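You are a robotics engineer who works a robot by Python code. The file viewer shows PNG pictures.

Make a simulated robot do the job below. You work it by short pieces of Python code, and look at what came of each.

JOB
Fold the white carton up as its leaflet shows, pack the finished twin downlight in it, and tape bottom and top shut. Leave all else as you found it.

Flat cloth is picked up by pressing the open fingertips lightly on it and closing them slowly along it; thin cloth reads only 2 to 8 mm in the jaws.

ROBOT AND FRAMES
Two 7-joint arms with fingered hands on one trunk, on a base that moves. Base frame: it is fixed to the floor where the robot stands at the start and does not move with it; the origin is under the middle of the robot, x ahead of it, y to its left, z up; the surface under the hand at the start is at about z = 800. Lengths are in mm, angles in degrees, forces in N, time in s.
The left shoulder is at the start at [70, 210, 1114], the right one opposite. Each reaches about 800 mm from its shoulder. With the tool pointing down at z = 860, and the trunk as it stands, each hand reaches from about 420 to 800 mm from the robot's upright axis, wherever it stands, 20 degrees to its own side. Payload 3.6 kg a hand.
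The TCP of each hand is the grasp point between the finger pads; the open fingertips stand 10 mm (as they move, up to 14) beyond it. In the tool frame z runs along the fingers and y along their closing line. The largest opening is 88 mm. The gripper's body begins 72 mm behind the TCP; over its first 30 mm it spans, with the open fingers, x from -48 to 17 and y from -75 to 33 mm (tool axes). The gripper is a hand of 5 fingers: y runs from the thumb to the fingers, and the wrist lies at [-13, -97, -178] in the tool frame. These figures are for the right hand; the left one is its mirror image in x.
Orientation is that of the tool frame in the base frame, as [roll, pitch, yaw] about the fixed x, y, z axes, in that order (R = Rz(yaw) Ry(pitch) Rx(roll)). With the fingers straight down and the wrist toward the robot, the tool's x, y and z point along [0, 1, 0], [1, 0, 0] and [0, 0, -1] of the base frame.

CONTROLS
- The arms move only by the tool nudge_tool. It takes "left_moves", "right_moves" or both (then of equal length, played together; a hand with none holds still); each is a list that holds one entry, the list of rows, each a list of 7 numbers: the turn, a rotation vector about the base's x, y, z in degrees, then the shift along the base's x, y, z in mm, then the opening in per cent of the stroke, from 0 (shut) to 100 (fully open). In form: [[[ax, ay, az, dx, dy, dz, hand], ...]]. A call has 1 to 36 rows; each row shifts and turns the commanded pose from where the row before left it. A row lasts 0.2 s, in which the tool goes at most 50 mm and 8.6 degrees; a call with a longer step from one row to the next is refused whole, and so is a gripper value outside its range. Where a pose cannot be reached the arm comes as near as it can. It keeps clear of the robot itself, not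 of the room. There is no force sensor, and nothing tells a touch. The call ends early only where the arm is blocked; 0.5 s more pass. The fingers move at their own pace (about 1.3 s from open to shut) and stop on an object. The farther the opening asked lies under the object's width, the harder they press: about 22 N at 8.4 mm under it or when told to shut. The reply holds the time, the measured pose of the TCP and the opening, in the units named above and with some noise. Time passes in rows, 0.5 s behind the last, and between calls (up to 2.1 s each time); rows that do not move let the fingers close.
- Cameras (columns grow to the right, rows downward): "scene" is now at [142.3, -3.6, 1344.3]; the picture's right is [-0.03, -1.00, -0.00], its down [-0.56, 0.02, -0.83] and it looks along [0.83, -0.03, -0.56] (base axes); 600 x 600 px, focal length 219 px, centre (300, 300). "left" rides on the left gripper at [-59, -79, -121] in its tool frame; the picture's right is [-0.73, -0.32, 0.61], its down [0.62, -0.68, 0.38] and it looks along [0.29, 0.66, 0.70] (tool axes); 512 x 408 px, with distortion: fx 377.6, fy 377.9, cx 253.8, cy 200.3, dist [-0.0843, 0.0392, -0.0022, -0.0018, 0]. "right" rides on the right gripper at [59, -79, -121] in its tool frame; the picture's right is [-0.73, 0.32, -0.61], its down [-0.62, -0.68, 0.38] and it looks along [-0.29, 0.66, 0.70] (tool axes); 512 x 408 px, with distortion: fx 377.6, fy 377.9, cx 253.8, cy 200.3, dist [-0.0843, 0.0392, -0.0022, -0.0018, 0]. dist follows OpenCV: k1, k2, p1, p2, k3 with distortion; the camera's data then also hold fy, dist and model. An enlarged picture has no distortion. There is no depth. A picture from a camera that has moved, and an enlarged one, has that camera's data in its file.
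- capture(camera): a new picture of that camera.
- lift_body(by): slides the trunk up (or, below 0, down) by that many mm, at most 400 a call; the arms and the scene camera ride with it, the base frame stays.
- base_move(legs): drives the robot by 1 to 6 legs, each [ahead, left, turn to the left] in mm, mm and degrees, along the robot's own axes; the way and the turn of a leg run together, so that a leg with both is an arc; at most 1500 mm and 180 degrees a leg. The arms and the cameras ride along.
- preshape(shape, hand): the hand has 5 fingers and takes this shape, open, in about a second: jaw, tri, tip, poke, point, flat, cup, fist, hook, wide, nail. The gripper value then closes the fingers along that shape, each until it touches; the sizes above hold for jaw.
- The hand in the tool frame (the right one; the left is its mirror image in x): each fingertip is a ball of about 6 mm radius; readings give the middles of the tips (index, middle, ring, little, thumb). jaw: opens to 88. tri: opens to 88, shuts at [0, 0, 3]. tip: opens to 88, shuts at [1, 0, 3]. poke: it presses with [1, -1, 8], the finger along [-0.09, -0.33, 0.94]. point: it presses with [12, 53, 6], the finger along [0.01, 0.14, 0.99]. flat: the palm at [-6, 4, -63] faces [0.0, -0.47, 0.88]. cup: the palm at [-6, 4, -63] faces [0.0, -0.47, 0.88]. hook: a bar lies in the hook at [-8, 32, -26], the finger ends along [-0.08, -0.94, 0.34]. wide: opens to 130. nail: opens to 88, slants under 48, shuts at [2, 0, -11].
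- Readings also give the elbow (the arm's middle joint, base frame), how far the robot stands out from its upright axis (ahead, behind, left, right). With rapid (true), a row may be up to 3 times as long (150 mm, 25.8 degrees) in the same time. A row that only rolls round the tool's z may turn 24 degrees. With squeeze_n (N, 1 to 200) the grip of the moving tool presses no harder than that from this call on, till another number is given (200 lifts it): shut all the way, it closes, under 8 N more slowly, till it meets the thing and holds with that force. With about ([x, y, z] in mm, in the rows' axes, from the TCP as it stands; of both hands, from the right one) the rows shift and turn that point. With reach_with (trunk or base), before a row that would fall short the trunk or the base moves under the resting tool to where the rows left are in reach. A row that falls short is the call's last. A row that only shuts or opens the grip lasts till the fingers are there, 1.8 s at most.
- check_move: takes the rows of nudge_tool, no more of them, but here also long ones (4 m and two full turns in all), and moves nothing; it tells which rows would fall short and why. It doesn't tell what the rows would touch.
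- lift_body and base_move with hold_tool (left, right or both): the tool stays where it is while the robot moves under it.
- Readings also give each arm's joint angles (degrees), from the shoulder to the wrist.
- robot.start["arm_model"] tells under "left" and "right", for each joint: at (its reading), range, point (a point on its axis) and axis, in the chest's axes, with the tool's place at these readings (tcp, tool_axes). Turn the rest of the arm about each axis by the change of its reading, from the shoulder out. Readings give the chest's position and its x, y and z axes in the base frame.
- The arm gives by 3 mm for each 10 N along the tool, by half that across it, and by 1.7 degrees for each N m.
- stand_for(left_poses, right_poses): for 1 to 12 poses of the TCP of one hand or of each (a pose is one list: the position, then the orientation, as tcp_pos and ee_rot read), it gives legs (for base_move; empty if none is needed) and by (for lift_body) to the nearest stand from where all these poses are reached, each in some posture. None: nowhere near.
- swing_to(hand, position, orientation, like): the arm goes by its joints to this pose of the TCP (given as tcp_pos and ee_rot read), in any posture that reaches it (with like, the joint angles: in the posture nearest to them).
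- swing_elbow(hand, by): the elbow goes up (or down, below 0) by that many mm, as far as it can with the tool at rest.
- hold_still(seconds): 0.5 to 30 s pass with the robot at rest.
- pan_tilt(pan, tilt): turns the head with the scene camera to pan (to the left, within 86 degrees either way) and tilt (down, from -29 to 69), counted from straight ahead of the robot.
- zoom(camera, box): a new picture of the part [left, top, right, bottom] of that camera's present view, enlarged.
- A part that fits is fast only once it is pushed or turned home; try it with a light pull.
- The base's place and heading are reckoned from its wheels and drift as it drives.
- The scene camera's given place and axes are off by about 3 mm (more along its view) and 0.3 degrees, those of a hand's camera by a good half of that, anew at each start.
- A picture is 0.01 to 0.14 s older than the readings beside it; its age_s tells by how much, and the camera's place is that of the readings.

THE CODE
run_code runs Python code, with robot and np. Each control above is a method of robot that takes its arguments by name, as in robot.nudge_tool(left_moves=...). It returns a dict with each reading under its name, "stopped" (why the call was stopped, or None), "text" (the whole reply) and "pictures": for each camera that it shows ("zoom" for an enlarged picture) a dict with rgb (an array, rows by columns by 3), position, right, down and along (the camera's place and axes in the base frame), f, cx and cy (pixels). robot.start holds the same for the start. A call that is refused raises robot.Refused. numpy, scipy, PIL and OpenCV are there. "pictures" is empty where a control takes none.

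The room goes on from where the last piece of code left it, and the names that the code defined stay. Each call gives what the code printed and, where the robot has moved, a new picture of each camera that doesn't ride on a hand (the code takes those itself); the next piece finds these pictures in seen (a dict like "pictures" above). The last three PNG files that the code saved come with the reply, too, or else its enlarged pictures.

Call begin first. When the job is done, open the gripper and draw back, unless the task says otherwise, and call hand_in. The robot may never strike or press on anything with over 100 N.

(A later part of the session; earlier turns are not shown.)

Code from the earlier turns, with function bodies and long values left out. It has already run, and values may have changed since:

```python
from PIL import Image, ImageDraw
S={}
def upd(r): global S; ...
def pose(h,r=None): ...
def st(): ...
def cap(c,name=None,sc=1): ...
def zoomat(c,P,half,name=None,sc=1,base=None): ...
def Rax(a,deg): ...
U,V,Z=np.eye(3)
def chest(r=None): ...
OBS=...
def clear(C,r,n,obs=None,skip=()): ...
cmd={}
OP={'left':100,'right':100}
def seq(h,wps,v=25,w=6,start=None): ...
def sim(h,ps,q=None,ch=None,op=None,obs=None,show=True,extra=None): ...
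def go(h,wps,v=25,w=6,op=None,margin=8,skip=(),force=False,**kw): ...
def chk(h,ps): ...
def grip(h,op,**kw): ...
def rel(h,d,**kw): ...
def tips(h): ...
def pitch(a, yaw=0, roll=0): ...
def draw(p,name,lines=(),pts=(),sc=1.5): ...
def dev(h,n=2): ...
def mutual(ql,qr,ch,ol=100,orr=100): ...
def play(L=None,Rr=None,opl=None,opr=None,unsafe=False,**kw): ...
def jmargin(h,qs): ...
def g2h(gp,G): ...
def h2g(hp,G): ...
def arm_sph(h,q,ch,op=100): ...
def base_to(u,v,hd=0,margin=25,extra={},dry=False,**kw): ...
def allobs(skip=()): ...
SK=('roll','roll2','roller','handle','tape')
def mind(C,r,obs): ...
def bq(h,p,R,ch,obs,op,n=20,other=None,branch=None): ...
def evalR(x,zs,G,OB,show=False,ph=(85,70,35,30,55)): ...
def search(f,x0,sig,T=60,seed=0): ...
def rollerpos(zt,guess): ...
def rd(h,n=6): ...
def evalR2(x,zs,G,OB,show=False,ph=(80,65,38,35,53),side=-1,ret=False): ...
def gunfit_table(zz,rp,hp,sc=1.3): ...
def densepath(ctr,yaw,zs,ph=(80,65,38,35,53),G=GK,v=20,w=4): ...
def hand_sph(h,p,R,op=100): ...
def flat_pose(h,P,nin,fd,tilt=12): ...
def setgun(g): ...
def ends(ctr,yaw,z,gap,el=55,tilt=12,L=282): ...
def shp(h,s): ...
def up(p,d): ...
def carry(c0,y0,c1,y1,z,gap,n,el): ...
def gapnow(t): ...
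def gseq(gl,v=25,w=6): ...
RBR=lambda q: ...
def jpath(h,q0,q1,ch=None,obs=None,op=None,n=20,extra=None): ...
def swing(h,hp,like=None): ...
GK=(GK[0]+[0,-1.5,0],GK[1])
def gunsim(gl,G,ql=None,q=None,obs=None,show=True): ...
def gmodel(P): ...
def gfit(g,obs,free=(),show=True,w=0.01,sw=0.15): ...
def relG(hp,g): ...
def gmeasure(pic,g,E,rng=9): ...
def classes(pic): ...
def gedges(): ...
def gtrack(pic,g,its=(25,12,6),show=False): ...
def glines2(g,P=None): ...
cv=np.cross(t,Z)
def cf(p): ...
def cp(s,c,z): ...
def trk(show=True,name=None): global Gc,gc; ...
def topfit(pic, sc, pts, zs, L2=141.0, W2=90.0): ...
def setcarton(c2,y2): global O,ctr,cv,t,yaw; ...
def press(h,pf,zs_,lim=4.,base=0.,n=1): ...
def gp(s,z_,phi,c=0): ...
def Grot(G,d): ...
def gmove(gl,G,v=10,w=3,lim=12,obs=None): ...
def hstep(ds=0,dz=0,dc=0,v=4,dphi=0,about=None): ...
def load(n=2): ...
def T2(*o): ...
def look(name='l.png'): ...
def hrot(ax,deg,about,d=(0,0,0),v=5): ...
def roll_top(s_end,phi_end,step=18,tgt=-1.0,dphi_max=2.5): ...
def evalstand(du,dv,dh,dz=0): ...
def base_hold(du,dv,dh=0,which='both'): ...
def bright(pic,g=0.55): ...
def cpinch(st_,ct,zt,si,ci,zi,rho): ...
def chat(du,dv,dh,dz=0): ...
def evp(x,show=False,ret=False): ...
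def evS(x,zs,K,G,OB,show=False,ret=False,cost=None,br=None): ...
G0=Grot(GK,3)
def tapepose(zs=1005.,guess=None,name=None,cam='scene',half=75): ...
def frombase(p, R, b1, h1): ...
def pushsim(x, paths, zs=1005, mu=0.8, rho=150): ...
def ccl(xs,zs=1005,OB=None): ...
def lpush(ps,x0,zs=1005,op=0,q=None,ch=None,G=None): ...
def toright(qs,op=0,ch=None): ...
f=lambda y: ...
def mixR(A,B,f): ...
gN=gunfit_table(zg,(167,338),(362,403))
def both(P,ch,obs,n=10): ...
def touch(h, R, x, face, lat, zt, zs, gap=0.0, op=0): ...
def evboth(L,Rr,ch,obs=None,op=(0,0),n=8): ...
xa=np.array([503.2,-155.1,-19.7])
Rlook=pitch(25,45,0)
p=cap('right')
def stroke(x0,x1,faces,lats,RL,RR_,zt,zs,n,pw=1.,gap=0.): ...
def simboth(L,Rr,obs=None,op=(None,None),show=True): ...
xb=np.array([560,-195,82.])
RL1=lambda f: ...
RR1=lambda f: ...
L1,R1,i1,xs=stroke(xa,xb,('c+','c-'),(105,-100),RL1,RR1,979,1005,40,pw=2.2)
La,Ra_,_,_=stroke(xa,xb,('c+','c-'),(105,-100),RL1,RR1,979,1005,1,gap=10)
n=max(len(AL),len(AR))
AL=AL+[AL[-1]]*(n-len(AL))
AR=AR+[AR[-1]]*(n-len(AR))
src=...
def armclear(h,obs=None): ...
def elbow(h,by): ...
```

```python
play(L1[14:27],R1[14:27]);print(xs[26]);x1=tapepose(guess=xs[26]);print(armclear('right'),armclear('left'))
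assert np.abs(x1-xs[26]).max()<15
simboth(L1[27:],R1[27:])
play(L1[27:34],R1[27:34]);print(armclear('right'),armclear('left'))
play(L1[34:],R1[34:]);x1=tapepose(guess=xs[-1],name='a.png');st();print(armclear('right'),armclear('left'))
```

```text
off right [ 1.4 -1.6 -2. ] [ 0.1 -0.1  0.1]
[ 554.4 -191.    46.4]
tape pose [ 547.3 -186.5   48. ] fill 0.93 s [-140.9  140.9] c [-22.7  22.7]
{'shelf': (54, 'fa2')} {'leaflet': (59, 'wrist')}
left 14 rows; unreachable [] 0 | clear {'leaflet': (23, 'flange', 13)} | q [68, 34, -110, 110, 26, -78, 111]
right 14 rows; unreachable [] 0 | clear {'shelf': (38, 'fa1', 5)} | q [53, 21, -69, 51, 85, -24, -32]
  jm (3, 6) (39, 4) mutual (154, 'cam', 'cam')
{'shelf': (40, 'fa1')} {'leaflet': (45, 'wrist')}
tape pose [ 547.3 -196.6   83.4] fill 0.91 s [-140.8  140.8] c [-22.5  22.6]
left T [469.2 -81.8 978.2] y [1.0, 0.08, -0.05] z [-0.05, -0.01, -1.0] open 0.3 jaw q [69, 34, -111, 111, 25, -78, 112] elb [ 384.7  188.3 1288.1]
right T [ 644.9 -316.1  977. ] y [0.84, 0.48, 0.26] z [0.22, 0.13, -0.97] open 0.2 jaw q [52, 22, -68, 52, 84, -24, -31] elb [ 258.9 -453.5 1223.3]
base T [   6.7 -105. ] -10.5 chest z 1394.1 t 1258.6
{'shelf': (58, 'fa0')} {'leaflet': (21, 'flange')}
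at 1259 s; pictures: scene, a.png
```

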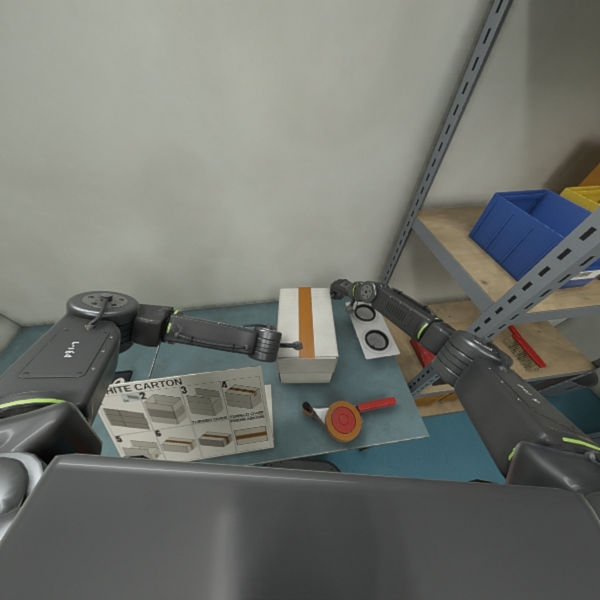

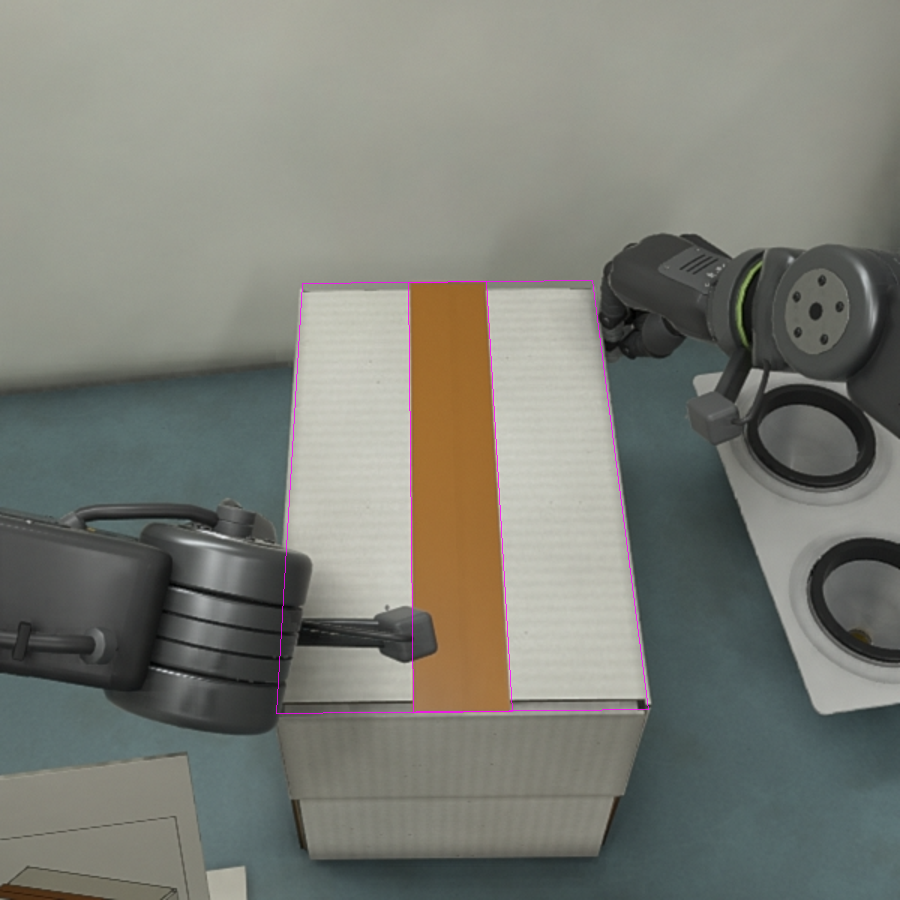

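```python
setcarton(x1[:2],x1[2]);xb=x1.copy();xc=np.array([515,-160,152.])
bl=(cmd['left'][0]+10*cv,cmd['left'][1]);br=(cmd['right'][0]-10*cv,cmd['right'][1])
RL2=lambda f:pitch(12,-25+15*f,0);RR2=lambda f:pitch(15,10+15*f,0)
L2,R2,i2,xs=stroke(xb,xc,('s-','s+'),(55,-50),RL2,RR2,979,1005,30,pw=0.7);print(ccl(xs),i2[::6])
La,Ra_,_,_=stroke(xb,xc,('s-','s+'),(55,-50),RL2,RR2,979,1005,1,gap=10)
AL=seq('left',[bl,(bl[0]+[25,0,75],pitch(8,-10,0)),(La[0][0]+[0,0,70],La[0][1]),La[0]],20,4)
AR=seq('right',[br,(br[0]+[0,0,60],None),(np.array([520,-260,1045.]),pitch(15,25,0)),(Ra_[0][0]+[0,0,60],Ra_[0][1]),Ra_[0]],20,4)
n=max(len(AL),len(AR));AL=AL+[AL[-1]]*(n-len(AL));AR=AR+[AR[-1]]*(n-len(AR))
simboth(AL+L2,AR+R2);simboth(AL,AR,obs=allobs())
print(chk('left',AL+L2)[:150]);print(chk('right',AR+R2)[:150])
```

```text
(33, 'roller') [(('thIP', 0, [59, -150]), ('pip2', 44, [-57, 149])), (('thIP', 0, [61, -150]), ('pip2', 44, [-60, 149])), (('thIP', 0, [63, -150]), ('pip2', 44, [-63, 149])), (('thIP', 0, [65, -150]), ('pip1', 38, [-51, 150])), (('thIP', 0, [66, -150]), ('pip1', 38, [-54, 150])), (('thIP', 0, [67, -150]), ('pip1', 38, [-56, 150]))]
left 54 rows; unreachable [] 0 | clear {'wall': (51, 'pip3', 18), 'leaflet': (21, 'wrist', 53)} | q [61, 51, -106, 108, 0, -56, 100]
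right 54 rows; unreachable [] 0 | clear {'shelf': (25, 'fa0', 4)} | q [40, 49, -75, 101, 21, -26, 41]
  jm (4, 6) (11, 4) mutual (75, 'cam', 'k1')
left 23 rows; unreachable [] 0 | clear {'wall': (51, 'pip3', 18), 'leaflet': (22, 'flange', 0), 'cADb': (55, 'i', 21), 'cDC': (10, 'thIP', 22), 'cDCb': (10, 'thMCP', 22), 'cBC': (17, 'i', 0), 'cBCb': (6, 'thMCP', 22), 'cAB': (39, 'thMCP', 0), 'cABb': (23, 'i', 1)} | q [71, 5, -119, 34, 57, -14, 57]
right 23 rows; unreachable [] 0 | clear {'shelf': (25, 'fa0', 4), 'cAD': (12, 'pip1', 0), 'cADb': (12, 'pip1', 0), 'cDC': (24, 'pip1', 0), 'cDCb': (17, 'pip1', 0), 'cBCb': (44, 'pip1', 21), 'cAB': (13, 'pip2', 21), 'cABb': (14, 'pip2', 21)} | q [12, 39, -65, 123, -18, -60, 61]
  jm (4, 6) (11, 4) mutual (75, 'cam', 'k1')
every row is in reach
left fingertips at the last pose, as now bent (base frame): [[526.0, 88.0, 977.0], [530.0, 104.0, 977.0], [533.0, 117.0, 980.0],
every row is in reach
right fingertips at the last pose, as now bent (base frame): [[532.0, -233.0, 975.0], [541.0, -243.0, 975.0], [549.0, -255.0, 97
at 1261 s; pictures: scene
```

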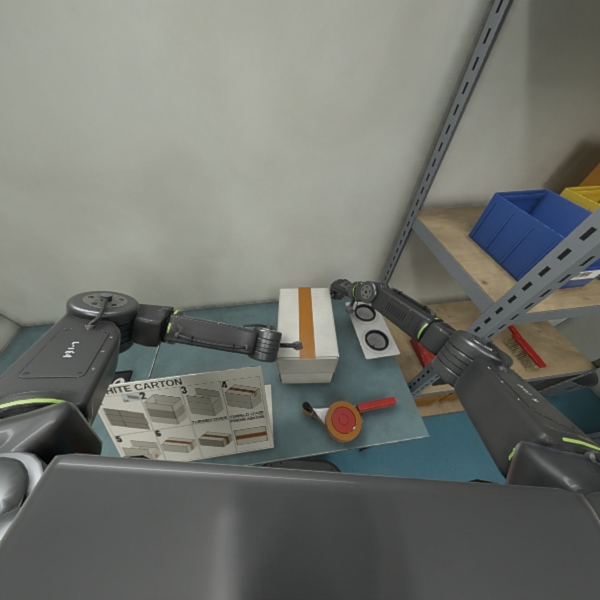

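```python
go('left',[bl,(bl[0]+[25,10,75],pitch(8,-10,0)),(np.array([600,0,1060.]),pitch(12,-20,0))],v=20,w=4)
go('right',[br,(br[0]+[0,10,50],None),(np.array([580,-230,1040.]),pitch(15,25,0))],v=15,w=4);print(armclear('right'))
go('right',[(Ra_[0][0]+[0,0,60],Ra_[0][1]),Ra_[0]],v=18,w=4);print(armclear('right'))
go('left',[(La[0][0]+[0,0,70],La[0][1]),La[0]],v=18,w=4);st()
simboth(L2,R2)
play(seq('left',L2[:1],3),seq('right',R2[:1],3));play(L2[1:16],R2[1:16]);print(xs[15]);x1=tapepose(guess=xs[15],name='a.png');print(armclear('right'),armclear('left'))
```

```text
{'shelf': (61, 'fa0')}
{}
left T [ 723.7 -161.8  980.5] y [0.88, -0.42, 0.21] z [0.19, -0.08, -0.98] open 0.3 jaw q [71, 7, -117, 36, 53, -15, 59] elb [ 398.4   46.1 1282.3]
right T [ 366.4 -226.9  977. ] y [0.95, 0.17, 0.26] z [0.26, 0.05, -0.97] open 0.2 jaw q [12, 39, -66, 123, -18, -59, 62] elb [  67.1 -509.2 1148.6]
base T [   6.7 -105. ] -10.5 chest z 1393.5 t 1279.0
left 31 rows; unreachable [] 0 | clear {'wall': (61, 'pip3', 0), 'leaflet': (21, 'wrist', 30)} | q [60, 52, -104, 108, 0, -56, 99]
right 31 rows; unreachable [] 0 | clear {'shelf': (61, 'fa2', 30)} | q [40, 49, -75, 100, 21, -25, 41]
  jm (25, 6) (22, 6) mutual (183, 'cam', 'pp1')
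 off left [-3.  -1.4 -0.7] [ 0.2 -0.2 -0.1]
 off right [ 2.1 -0.9 -2. ] [ 0.  -0.2  0.3]
 off right [ 2.1  0.3 -1.4] [ 0.2  0.1 -0.1]
[ 534.9 -182.5  117.7]
tape pose [ 537.8 -183.5  119.4] fill 0.92 s [-141.  141.] c [-22.3  22.4]
{} {}
at 1285 s; pictures: scene, a.png
```

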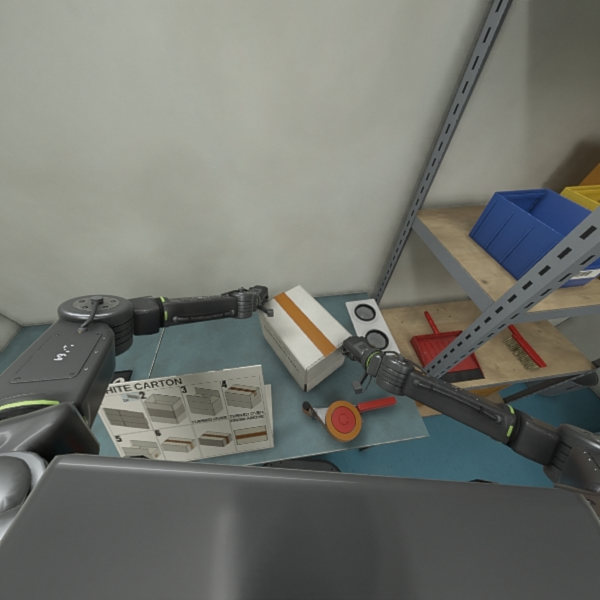

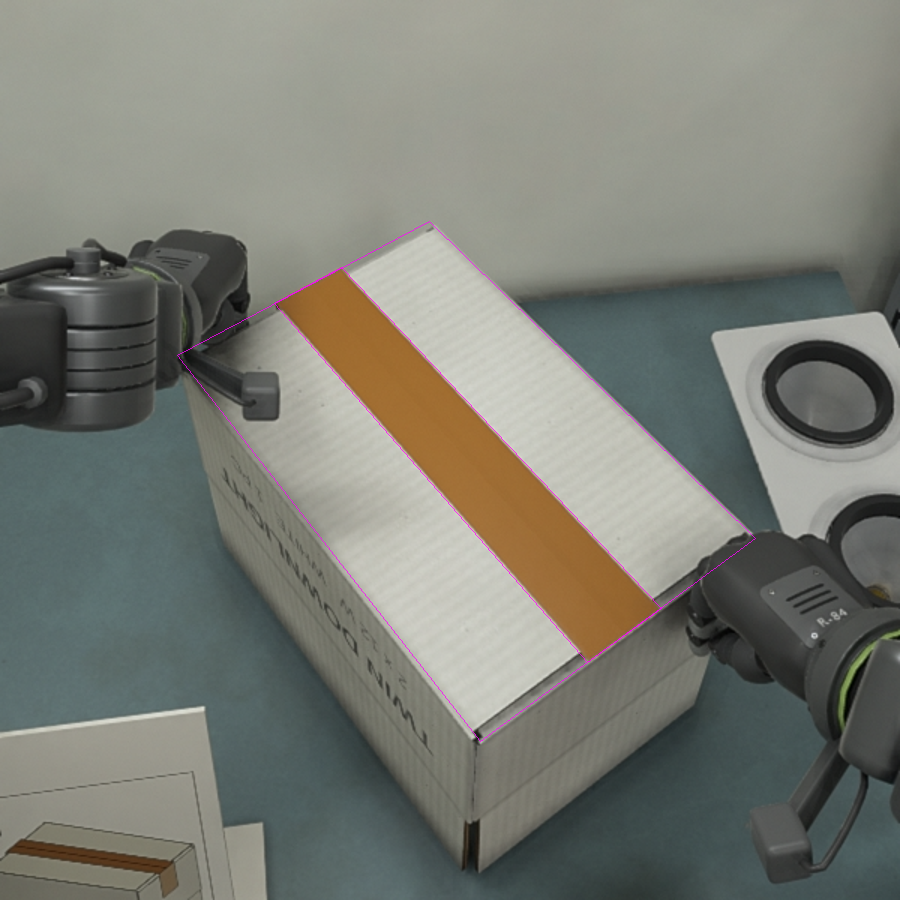

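```python
play(L2[16:24],R2[16:24]);print(armclear('right'),armclear('left'))
play(L2[24:],R2[24:]);print(armclear('right'),armclear('left'))
tt=Rax(Z,152)@V
go('left',[(cmd['left'][0]-10*tt,None),(cmd['left'][0]-10*tt+[20,20,100],None),(np.array([540,120,1160.]),pitch(25,-20,0))],v=18)
go('right',[(cmd['right'][0]+10*tt,None),(cmd['right'][0]+10*tt+[-30,0,60],None),(np.array([380,-380,1040.]),None)],v=18)
x1=tapepose(guess=[515,-160,-28],name='a.png');st()
```

```text
off right [ 0.8  0.2 -2.6] [0.1 0.  0. ]
{} {'leaflet': (57, 'wrist')}
 off right [ 0.9  1.5 -2.9] [0.2 0.1 0. ]
{'shelf': (61, 'fa2')} {'leaflet': (20, 'wrist')}
 off right [ 2.3  0.2 -1.9] [ 0.1 -0.  -0. ]
tape pose [ 516.8 -164.2  -28.1] fill 0.92 s [-141.3  141.2] c [-22.2  22.2]
left T [ 539.5  119.7 1160.5] y [0.85, -0.31, 0.42] z [0.4, -0.14, -0.91] open 0.3 jaw q [73, 90, -97, 128, 8, -31, 79] elb [ 196.1  384.9 1378.8]
right T [ 382.3 -379.8 1038.1] y [0.88, 0.41, 0.26] z [0.24, 0.11, -0.97] open 0.2 jaw q [31, 74, -70, 124, 16, -24, 48] elb [  49.4 -621.9 1300.9]
base T [   6.7 -105. ] -10.5 chest z 1394.0 t 1296.5
at 1297 s; pictures: scene, a.png
```

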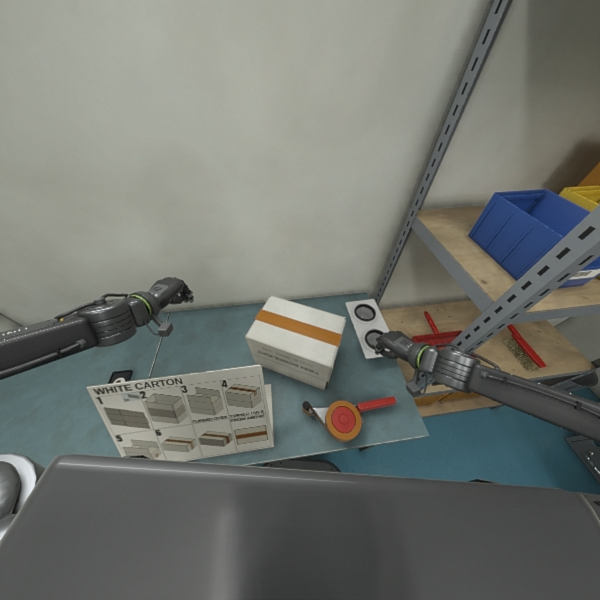

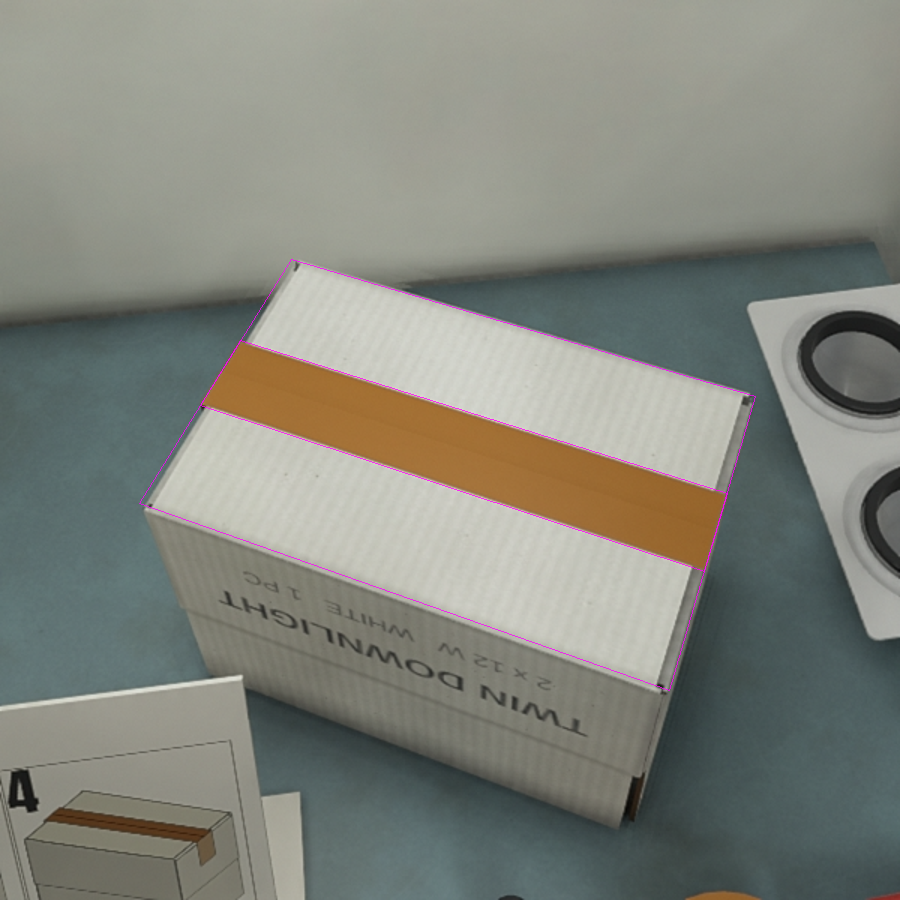

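```python
setcarton(x1[:2],x1[2]);OB0={k:v for k,v in OBS.items() if k not in SK}
for b in((-64,-137,-19.5),(-80,-120,-19.5)):
    evS(np.r_[x1,b,1390,-40,16,-15,-66,-3],1005,[(-153.5,-50,145),(-140,15,75),(-80,18,147)],G0,OB0,True)
base_to(-70,-130,-19);upd(robot.pan_tilt(pan=8,tilt=55))
go('right',[(np.array([270,-400,1000.]),g2h(gN,GK)[1])],v=20,w=5,op=52);st()
zg=zoomat('scene',gN[0]+gN[1]@[90,30,0],50);draw(zg,'a.png',glines2(gN),sc=1.3)
```

```text
0 (117.5, 'j6') [12.0, 45.0, -45.0, 88.0, 10.0, 34.0, 6.0]
1 (60.0, 'j6') [101.0, 16.0, -107.0, 104.0, 55.0, -57.0, 2.0]
2 (110.0, 'j4') [47.0, 51.0, -90.0, 100.0, 71.0, 36.0, -38.0]
L (56.24826827395664, 'leaflet') [52.0, 58.0, -90.0, 113.0, 2.0, -36.0, 78.0]
[(24, 'lh-leaflet'), (39, 'hc'), (46, 'gun0-dl'), (52, 'trunk'), (56, 'L-leaflet'), (60, 'R1-j6'), (68, 'tilt'), (74, 'carton-dl'), (76, 'hc'), (76, 'hand0-shelf')]
0 (112.5, 'j6') [16.0, 45.0, -47.0, 83.0, 9.0, 36.0, 9.0]
1 (67.5, 'j6') [101.0, 17.0, -108.0, 101.0, 57.0, -54.0, -2.0]
2 (122.5, 'j4') [19.0, 42.0, -48.0, 95.0, 15.0, 21.0, 4.0]
L (55.935779280690966, 'leaflet') [54.0, 54.0, -90.0, 109.0, 5.0, -36.0, 76.0]
[(24, 'lh-leaflet'), (39, 'hc'), (46, 'gun0-dl'), (52, 'trunk'), (56, 'L-leaflet'), (68, 'R1-j6'), (68, 'tilt'), (74, 'carton-dl'), (76, 'hc'), (76, 'hand0-shelf')]
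base clear {}
left T [ 488.6   12.7 1161.5] y [0.8, -0.43, 0.42] z [0.37, -0.2, -0.91] open 0.3 jaw q [73, 90, -97, 128, 8, -31, 79] elb [ 189.6  326.8 1382.3]
right T [ 260.3 -458.2 1038.1] y [0.93, 0.28, 0.26] z [0.25, 0.08, -0.97] open 0.2 jaw q [31, 74, -70, 125, 16, -24, 49] elb [-100.4 -645.3 1302.2]
base T [ -69.6 -132.6] -18.8 chest z 1393.7 t 1298.8
left T [ 490.2   14.3 1159.8] y [0.8, -0.43, 0.42] z [0.37, -0.2, -0.91] open 0.3 jaw q [73, 90, -97, 128, 8, -31, 79] elb [ 191.7  325.  1381.8]
right T [ 270.2 -398.8 1000.6] y [1.0, 0.06, -0.0] z [-0.04, 0.73, -0.68] open 44.9 jaw q [38, 62, -78, 102, 128, -19, -20] elb [ -54.3 -628.7 1265.2]
base T [ -69.6 -132.6] -18.8 chest z 1393.2 t 1302.8
at 1303 s; pictures: scene, a.png
```

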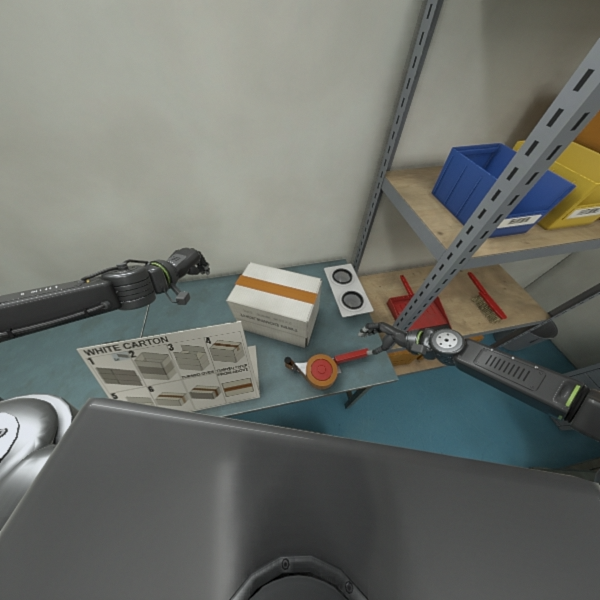

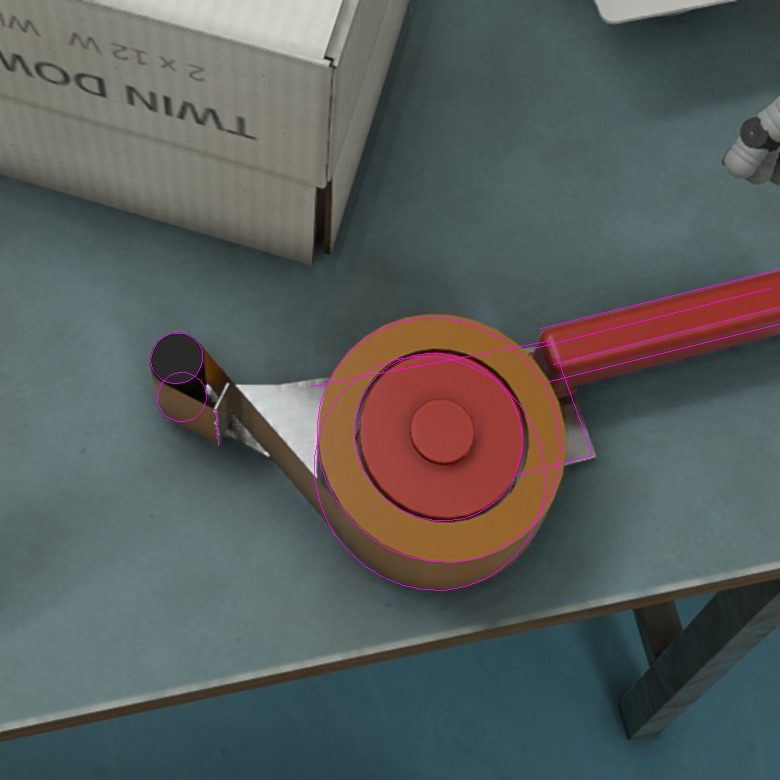

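```python
hp=g2h(gN,GK);skip=tuple(SK)
go('right',[(hp[0]+[0,0,45],hp[1])],v=15,skip=skip);print(dev('right'))
go('right',[(hp[0]+[0,0,12],hp[1])],v=8,skip=skip);d_=dev('right');print(d_)
Gc=relG(pose('right'),gN);trk(name='c.png');print((gc[0]-gN[0])@gN[1])
zg=zoomat('scene',gN[0]+gN[1]@[185,30,0],30);draw(zg,'a.png',glines2(gN),pts=tips('right'),sc=1.3)
```

```text
(array([1.3, 0.3, 0.6]), array([ 0.1,  0.1, -0.1]))
 off right [2.2 0.3 2. ] [0.3 0.1 0. ]
(array([2.4, 0.2, 1.9]), array([0.1, 0.1, 0. ]))
turn [-1.9 -0.   1.3] pinch [ 5.2  6.5 13.9] | roller [-102.6 -170.4  828.2] phi -179.9 axis t,z [ -0.9 -57.3] | [34, 8, 0, 10, 15, 0.24] 44.9 [29, 29, 29, 31, -30]
[6.  0.  0.8]
at 1313 s; pictures: scene, c.png, a.png
```

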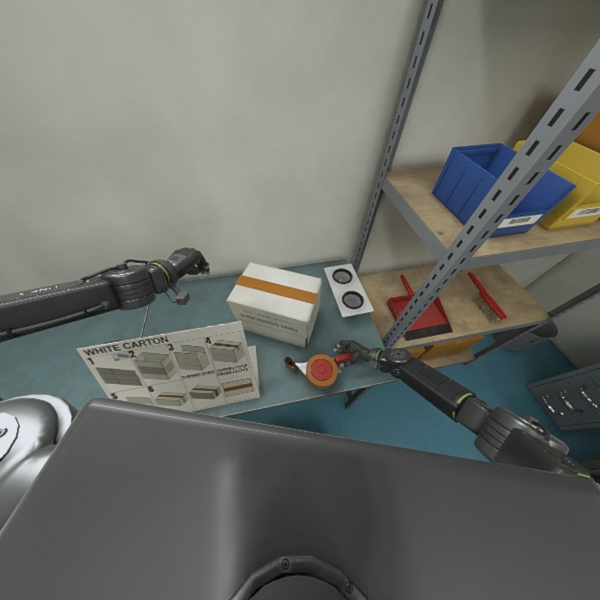

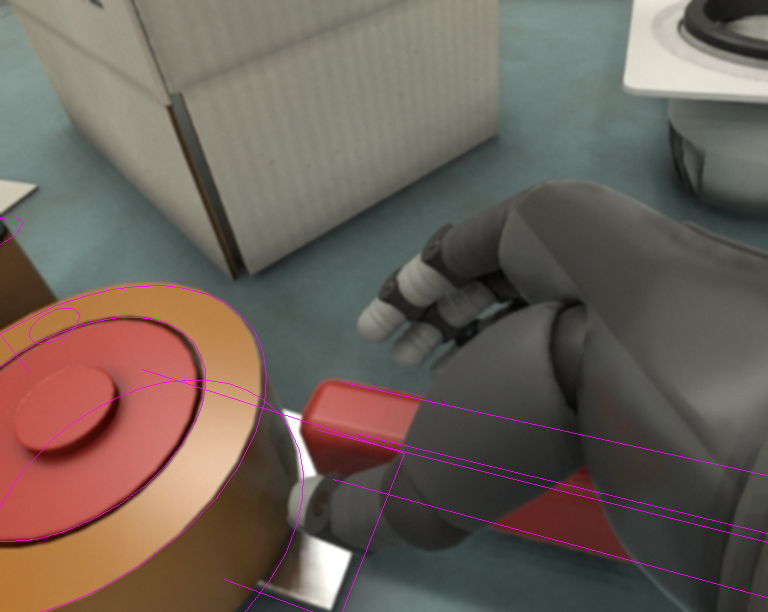

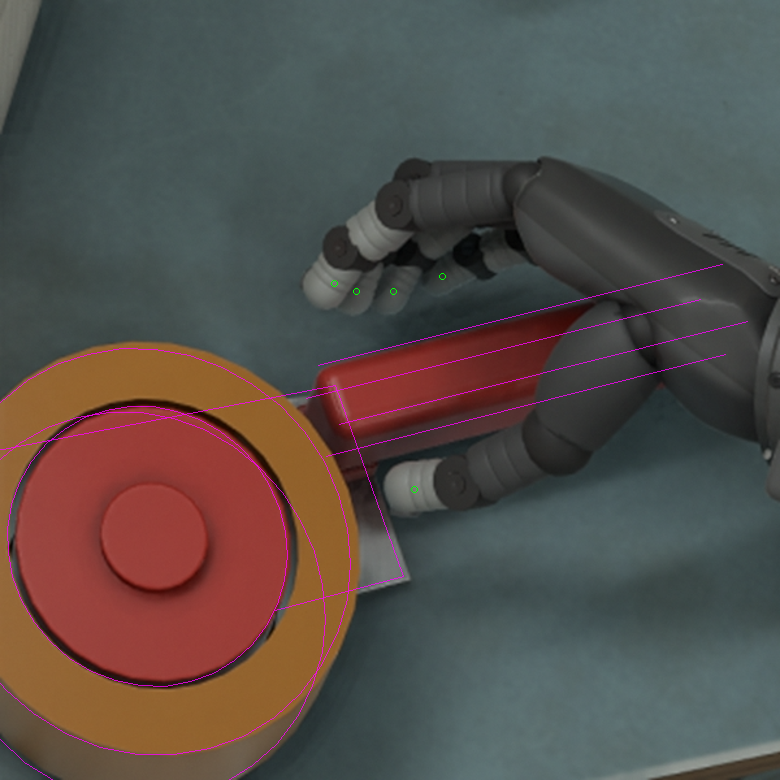

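```python
p=cmd['right'][0]+gN[1]@[3.5,4.5,0]
play(None,seq('right',[(p,None),(p-13.5*Z,None)],4));trk()
grip('right',0);grip('right',0);trk()
play(None,seq('right',[(cmd['right'][0]+25*Z,None)],4));trk(name='c.png');HOLD=True
for k in SK: OBS.pop(k,None)
```

```text
off right [ 1.9 -0.1  2. ] [-0.2 -0.1  0.1]
turn [-1.6 -0.8  1.5] pinch [ 5.5  3.3 -0.8] | roller [-106.8 -169.5  831.2] phi -179.4 axis t,z [ -0.3 -57.3] | [34, 8, 0, 11, 8, 0.33] 44.9 [29, 29, 29, 31, -30]
turn [-2.1 -0.7  0.9] pinch [ 4.9  4.6 -2.9] | roller [-107.7 -173.2  831.4] phi -179.6 axis t,z [ -0.6 -57.3] | [34, 8, 0, 11, 12, 0.34] 16.7 [15, 16, 16, 25, -13]
turn [-2.5  0.4  1.3] pinch [ 6.   5.8 -1.6] | roller [-108.5 -172.3  852.3] phi 179.3 axis t,z [ -1.9 -57.2] | [34, 8, 0, 11, 12, 0.35] 16.0 [15, 16, 16, 25, -13]
at 1322 s; pictures: scene, c.png
```

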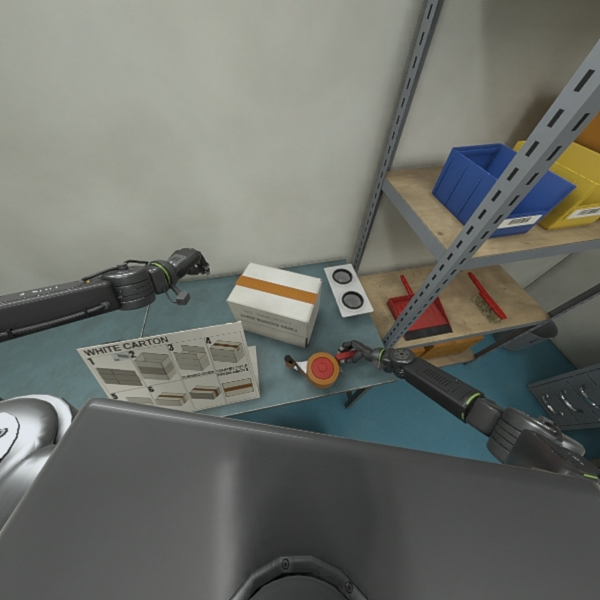

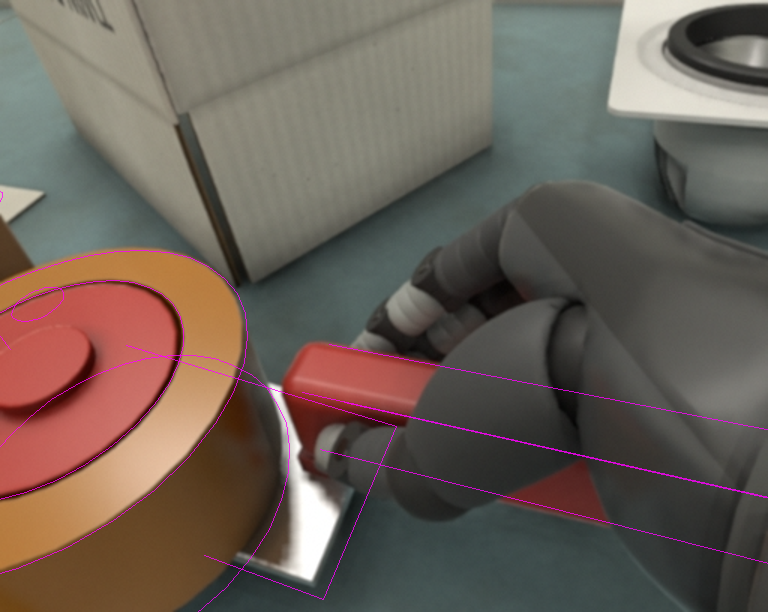

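```python
Rh=pitch(12,-42,-3);hs_,hc_=-18,-60
go('left',[(cp(hs_,hc_,1085),Rh),(cp(hs_,hc_,1022),Rh)],v=20);d_=dev('left');print(d_,armclear('left'))
press('left',lambda z_:(cp(hs_,hc_,z_),Rh),[1016,1013,1011,1009,1007,1005],lim=3.4,base=0.5,n=2)
gA=gp(-185,960,140);gl=[(gc[0]+[-10,-10,45],gc[1]),(np.array([300,-270,930.]),mixR(gc[1],gA[1],0.5)),(np.array([335,-305,965.]),mixR(gc[1],gp(0,0,130)[1],0.95)),gp(-185,968,134)]
ps=seq('right',[g2h(g,Gc) for g in gl],15,3)
r=gunsim([h2g(p,Gc) for p in ps],Gc,obs=allobs());print(chk('right',ps)[:100])
```

```text
off left [ 2.  -0.5 -2.4] [-0.   0.1 -0.1]
(array([ 2.2, -0.5, -2.2]), array([-0.1, -0. ,  0. ])) {'leaflet': (38, 'flange')}
1016 [ 0.   0.1 -1.7] [1012.5, 1014.3, 1012.1, 1022.8, 1024.3] 
1013 [ 1.3 -0.5 -1.3] [1009.9, 1011.7, 1011.1, 1020.3, 1021.7] 
1011 [ 1.3 -0.6  0.3] [1009.5, 1011.4, 1010.7, 1019.9, 1021.3] 
1009 [ 2.2 -0.4  1.9] [1010.2, 1011.0, 1010.3, 1019.6, 1020.9] 
1007 [ 1.8 -0.4  3.8] [1010.1, 1010.9, 1010.3, 1019.6, 1020.9] 
1005 [ 2.2 -0.8  5.6] [1009.8, 1010.7, 1009.1, 1019.4, 1020.7] 
right 41 rows; unreachable [] 0 | clear {'table': (33, 'held', 0), 'shelf': (42, 'held', 40), 'cAD': (55, 'held', 36), 'cADb': (47, 'held', 40), 'cADt': (62, 'held', 13), 'cDC': (32, 'held', 40), 'cDCb': (41, 'held', 40), 'cDCt': (63, 'held', 14), 'cBCb': (45, 'held', 40)} | q [0, 34, -14, 98, 124, -34, -123]
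 jm (27, 4) to left (153, 'gun', 'i', 40)
every row is in reach
right fingertips at the last pose, as now bent (base frame): [[438.0, -369.0,
at 1338 s; pictures: scene
```

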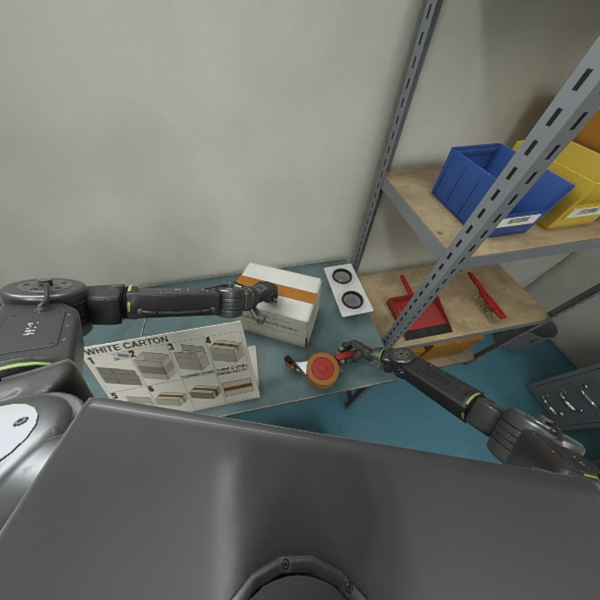

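```python
rel('left',[0,0,2.5],v=3)
gmove(gl,Gc,v=15,w=3,obs=allobs());trk()
gmove([gp(-168,957,146)],Gc,v=8,w=2,obs=allobs(),lim=8);trk();st();d0=dev('right',3)
zoomat('scene',cp(-160,0,965),35,'a.png',1.3)
```

```text
off left [ 2.2 -0.8  3.2] [ 0.2 -0.3 -0.1]
 q [0, 34, -13, 99, 123, -34, -122] to left (154, 'gun', 'i', 39) {'table': (33, 'held', 0), 'shelf': (42, 'held', 40), 'cDC': (32, 'held', 40), 'cDCb': (41, 'held', 40)}
turn [-2.  -1.9  0.5] pinch [0.5 1.5 3. ] | roller [-180.8   -2.7  965.5] phi 133.0 axis t,z [ 2.2 -1.4] | [34, 8, 0, 11, 14, 0.21] 15.4 [13, 14, 14, 15, -15]
 q [-2, 21, -4, 83, 135, -50, -140] to left (141, 'gun', 'i', 6) {'shelf': (30, 'held', 6), 'dl': (40, 'held', 6), 'cADb': (42, 'held', 3), 'cDC': (15, 'held', 6), 'cDCb': (35, 'held', 4), 'cBCb': (40, 'held', 2)}
turn [-1.5 -2.4  0.3] pinch [-1.   1.   4.6] | roller [-168.6    0.9  956.3] phi 145.7 axis t,z [0.6 0.1] | [33, 8, 0, 11, 13, 0.26] 15.0 [13, 13, 14, 15, -15]
left T [ 457.8 -151.3 1011.3] y [0.73, -0.65, 0.21] z [0.12, -0.18, -0.98] open 0.3 jaw q [63, 54, -100, 109, 10, -35, 76] elb [ 307.8  205.8 1298.5]
right T [ 353.6 -459.  1030.2] y [0.24, 0.52, 0.82] z [0.9, 0.19, -0.38] open 15.0 jaw q [-2, 21, -4, 83, 135, -50, -140] elb [ -93.3 -459.2 1106.1]
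base T [ -69.6 -132.6] -18.8 chest z 1395.2 t 1350.3
at 1353 s; pictures: scene, a.png
```

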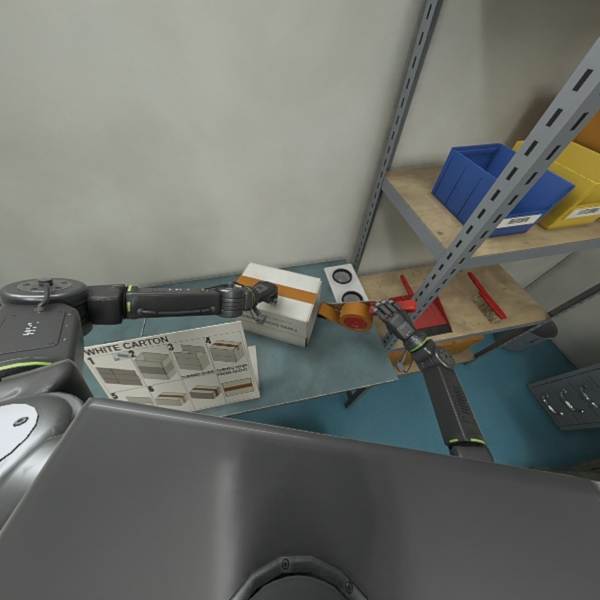

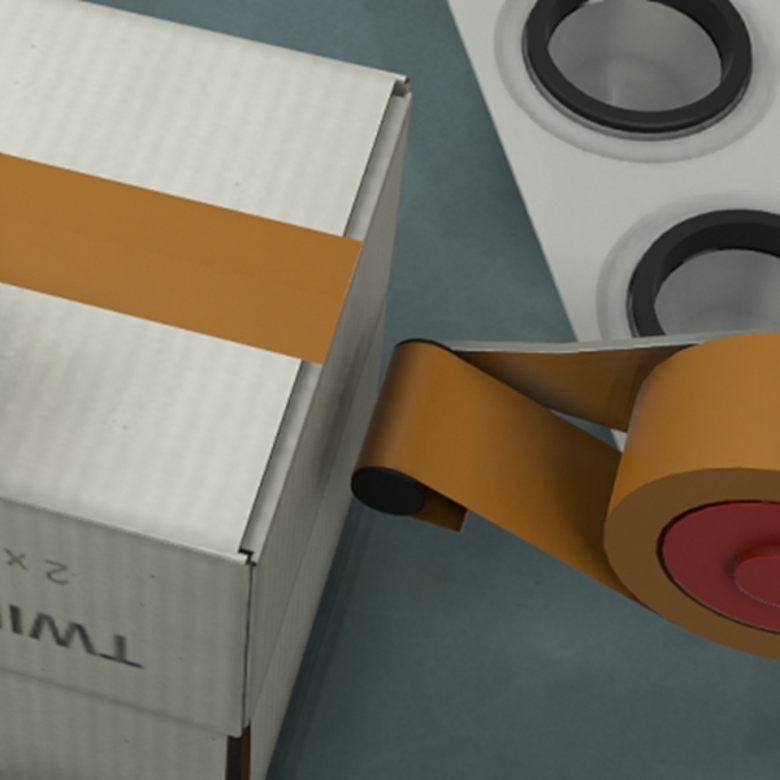

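```python
hstep(14,0);trk();print(load())
ims=[]
for k in range(4):
    hstep(2.5,2.2);tr=trk();print(load(3));ims.append(zoomat('scene',cp(-155,0,960),17))
    if tr[2]<-4.5: break
Image.fromarray(np.hstack([i['rgb'][::4,::4].repeat(3,0).repeat(3,1) for i in ims])).save('a.png')
```

```text
turn [ 1.7 -3.7 -1.5] pinch [-0.9  1.9  4.1] | roller [-156.3   -5.2  950. ] phi 143.8 axis t,z [3.5 1.9] | [32, 8, 0, 11, 13, 0.3] 15.3 [13, 13, 14, 15, -16]
('dp', [2.0, 0.3, 0.0], 'M -0.08')
turn [ 0.3 -3.4 -1.8] pinch [-1.3  2.4  2.3] | roller [-154.8   -5.   950.1] phi 143.2 axis t,z [2.3 0.9] | [32, 8, 0, 11, 13, 0.21] 15.4 [12, 13, 14, 14, -16]
('dp', [1.6, 0.3, 0.4], 'M -0.31')
 off right [ 0.4 -3.1  0.5] [-0.3  0.3 -0.3]
turn [ 0.3 -3.4 -2.3] pinch [-0.9  3.2  2.3] | roller [-156.1   -3.8  950.1] phi 142.6 axis t,z [2.2 0.9] | [32, 8, 0, 11, 13, 0.2] 15.4 [12, 13, 14, 14, -17]
('dp', [-0.7, 0.9, 0.4], 'M -0.28')
 off right [-1.6 -2.6  1.9] [-0.7  0.4 -0.6]
turn [ 0.4 -3.6 -2.8] pinch [-2.1  3.8  4.6] | roller [-154.8   -3.4  950.1] phi 141.7 axis t,z [2.2 0.9] | [32, 8, 0, 11, 13, 0.29] 15.5 [11, 13, 13, 15, -17]
('dp', [-1.1, -1.3, 1.5], 'M -0.49')
 off right [-1.2 -3.7 -1. ] [-0.8  0.6 -0.3]
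turn [ 0.5 -3.3 -3.3] pinch [-0.2  2.4  3.5] | roller [-154.7   -3.5  949.8] phi 141.1 axis t,z [2.3 1. ] | [32, 8, 0, 11, 13, 0.27] 14.3 [11, 13, 13, 16, -19]
('dp', [-1.9, -0.0, -1.1], 'M -0.55')
at 1371 s; pictures: scene, a.png
```

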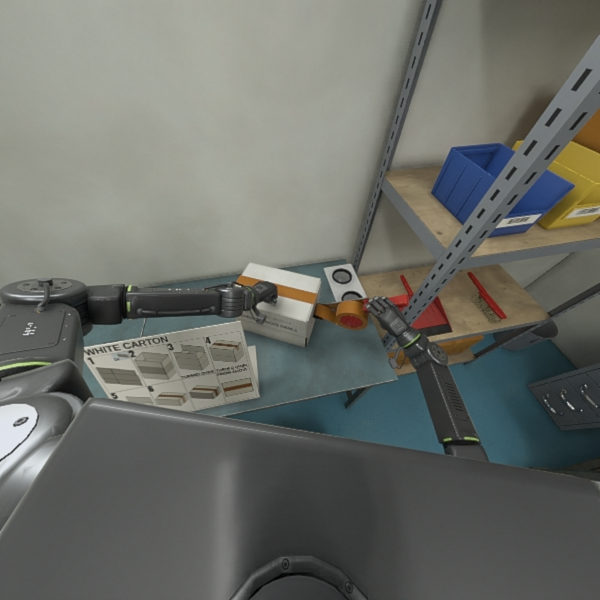

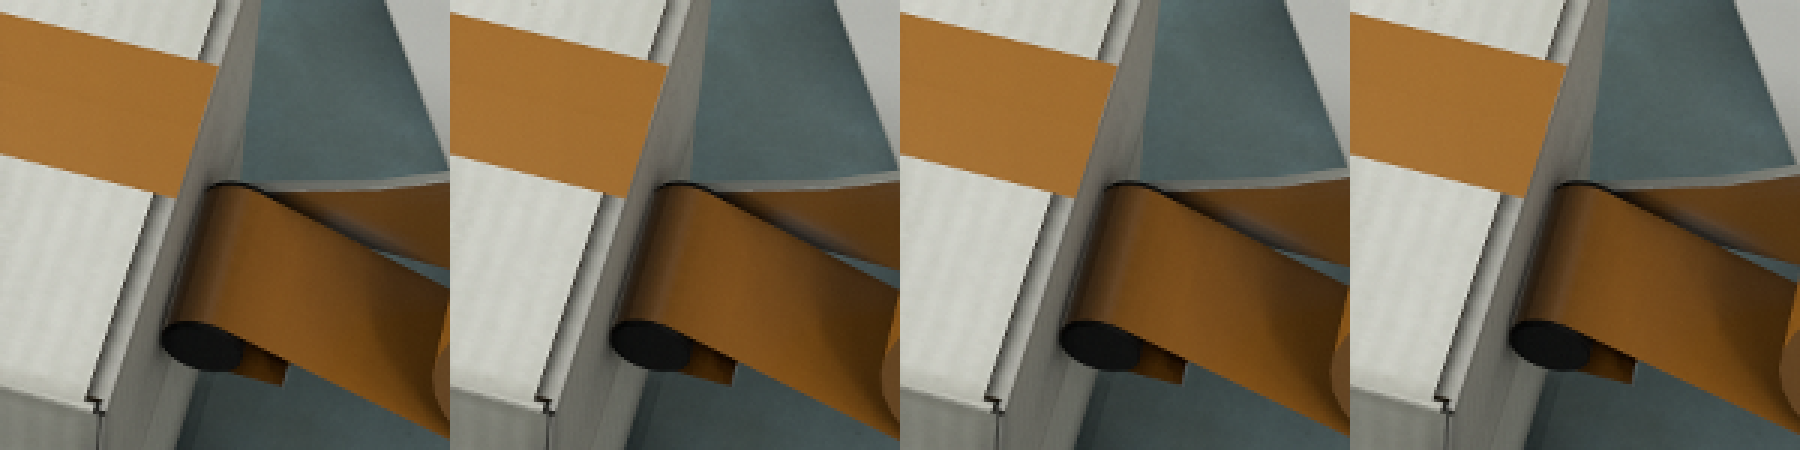

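```python
hstep(-6.5,-4);trk();print(load(3));ims=[zoomat('scene',cp(-155,0,960),17)]
for ds,dz in((0,9),(1.5,1),(1.5,1)):
    hstep(ds,dz,v=2);tr=trk();print(load(4));ims.append(zoomat('scene',cp(-155,0,960),17))
Image.fromarray(np.hstack([np.array(Image.fromarray(i['rgb']).resize((450,450))) for i in ims])).save('a.png')
```

```text
turn [-2.8 -3.2 -1.8] pinch [-1.6  3.2  1.7] | roller [-154.6   -3.8  951.8] phi 143.1 axis t,z [ 0.4 -1.5] | [32, 8, 0, 11, 14, 0.26] 14.5 [12, 13, 13, 14, -16]
('dp', [0.9, -0.1, 0.7], 'M -0.30')
turn [-1.9 -3.2 -2.1] pinch [-0.7  3.6  3.2] | roller [-155.4   -2.2  960.8] phi 142.9 axis t,z [ 0.8 -0.8] | [32, 8, 0, 11, 14, 0.23] 13.8 [12, 13, 13, 15, -16]
('dp', [1.3, 0.1, 1.3], 'M -0.23')
 off right [ 1.  -2.5 -0.1] [-0.4  0.2 -0.3]
turn [-1.7 -3.3 -2.3] pinch [-0.3  1.7  1.8] | roller [-154.9   -2.6  961.4] phi 142.6 axis t,z [ 0.9 -0.6] | [32, 8, 0, 11, 13, 0.27] 13.8 [12, 13, 13, 14, -17]
('dp', [0.1, 1.3, -0.3], 'M -0.31')
 off right [ 0.2 -2.7  0.9] [-0.5  0.2 -0.4]
turn [-1.5 -3.4 -2.7] pinch [-1.1  3.4  3.5] | roller [-154.8   -1.3  960.4] phi 142.2 axis t,z [ 1.  -0.4] | [32, 8, 0, 11, 13, 0.25] 13.8 [12, 13, 13, 14, -17]
('dp', [-0.4, 0.6, 0.7], 'M -0.39')
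at 1388 s; pictures: scene, a.png
```

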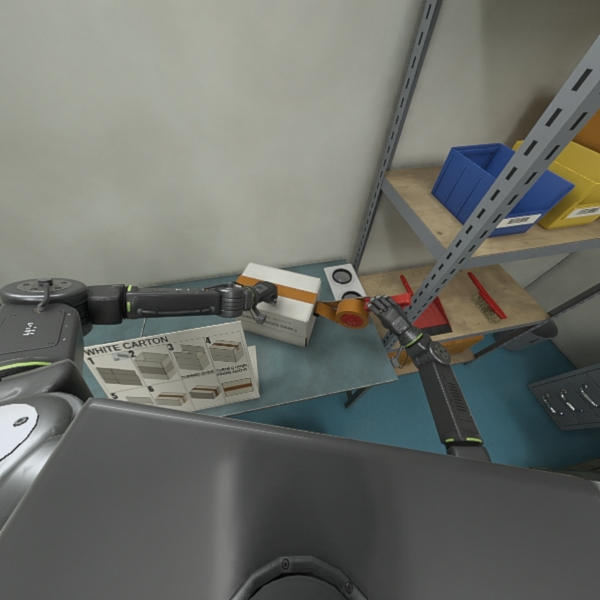

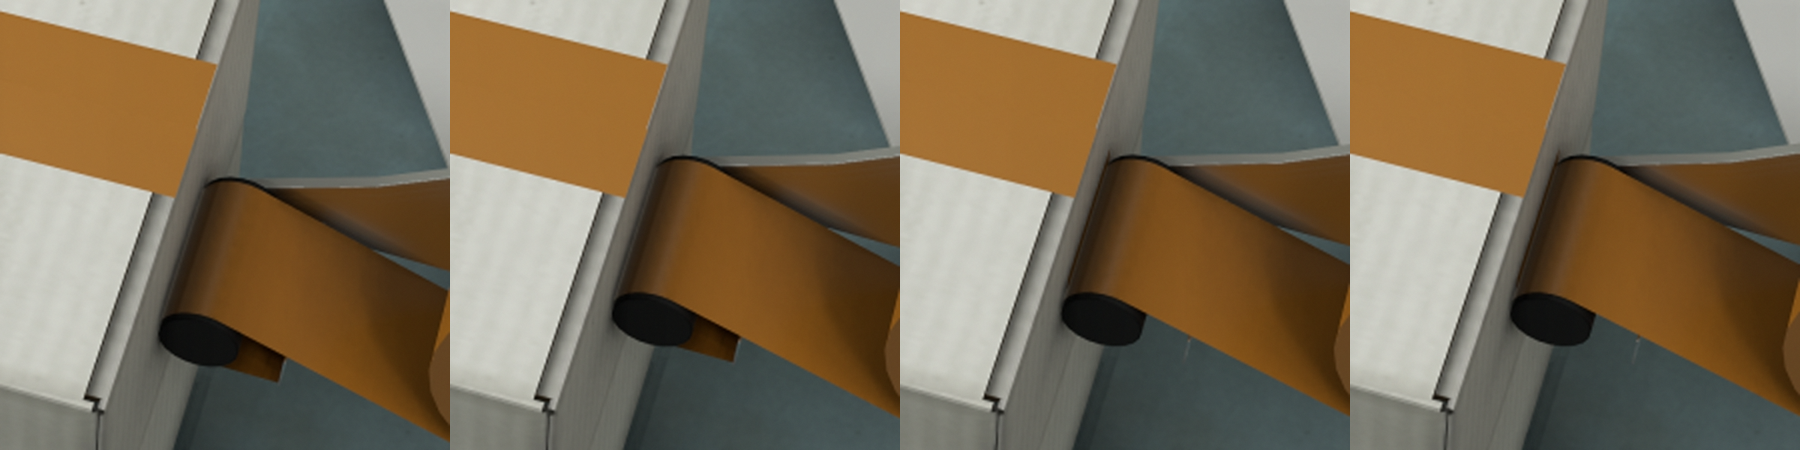

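```python
hstep(1.5,-6,v=2);trk();print(load(2));ims=[zoomat('scene',cp(-155,0,965),17)]
for k in range(3):
    hstep(0.3,14.5,v=2.2);tr=trk();print(load(2));ims.append(zoomat('scene',cp(-155,0,970),17))
Image.fromarray(np.hstack([np.array(Image.fromarray(i['rgb']).resize((450,450))) for i in ims])).save('a.png')
```

```text
off right [-1.1 -3.2  1.4] [-0.6  0.2 -0.5]
turn [-1.5 -3.5 -3.1] pinch [-1.5  3.6  4.7] | roller [-155.    -1.4  953.1] phi 141.7 axis t,z [ 1.1 -0.5] | [32, 8, 0, 11, 13, 0.26] 13.8 [12, 13, 13, 15, -17]
('dp', [-1.6, -0.4, 0.9], 'M -0.43')
turn [-1.2 -3.7 -3.5] pinch [0.2 4.7 2.5] | roller [-156.2   -4.   965. ] phi 141.0 axis t,z [ 1.5 -0.4] | [32, 8, 0, 11, 12, 0.22] 14.2 [11, 13, 13, 15, -18]
('dp', [-0.2, 0.3, 0.5], 'M -0.55')
 off right [-0.3 -2.7  1.3] [-0.8  0.4 -0.4]
turn [-1.3 -4.  -3.5] pinch [-2.4  3.5  4.7] | roller [-154.    -3.   979.6] phi 140.9 axis t,z [ 1.7 -0.7] | [31, 8, 0, 11, 13, 0.26] 14.1 [11, 13, 13, 15, -17]
('dp', [-0.7, 0.2, 1.2], 'M -0.59')
 off right [-0.4 -3.3  1.1] [-0.8  0.3 -0.4]
turn [-1.4 -4.2 -3.5] pinch [-1.3  3.4  3.8] | roller [-154.9   -4.   994.9] phi 141.1 axis t,z [ 1.7 -0.8] | [32, 8, 0, 11, 13, 0.26] 13.9 [11, 13, 13, 15, -17]
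('dp', [-1.3, 0.3, 1.0], 'M -0.51')
at 1404 s; pictures: scene, a.png
```

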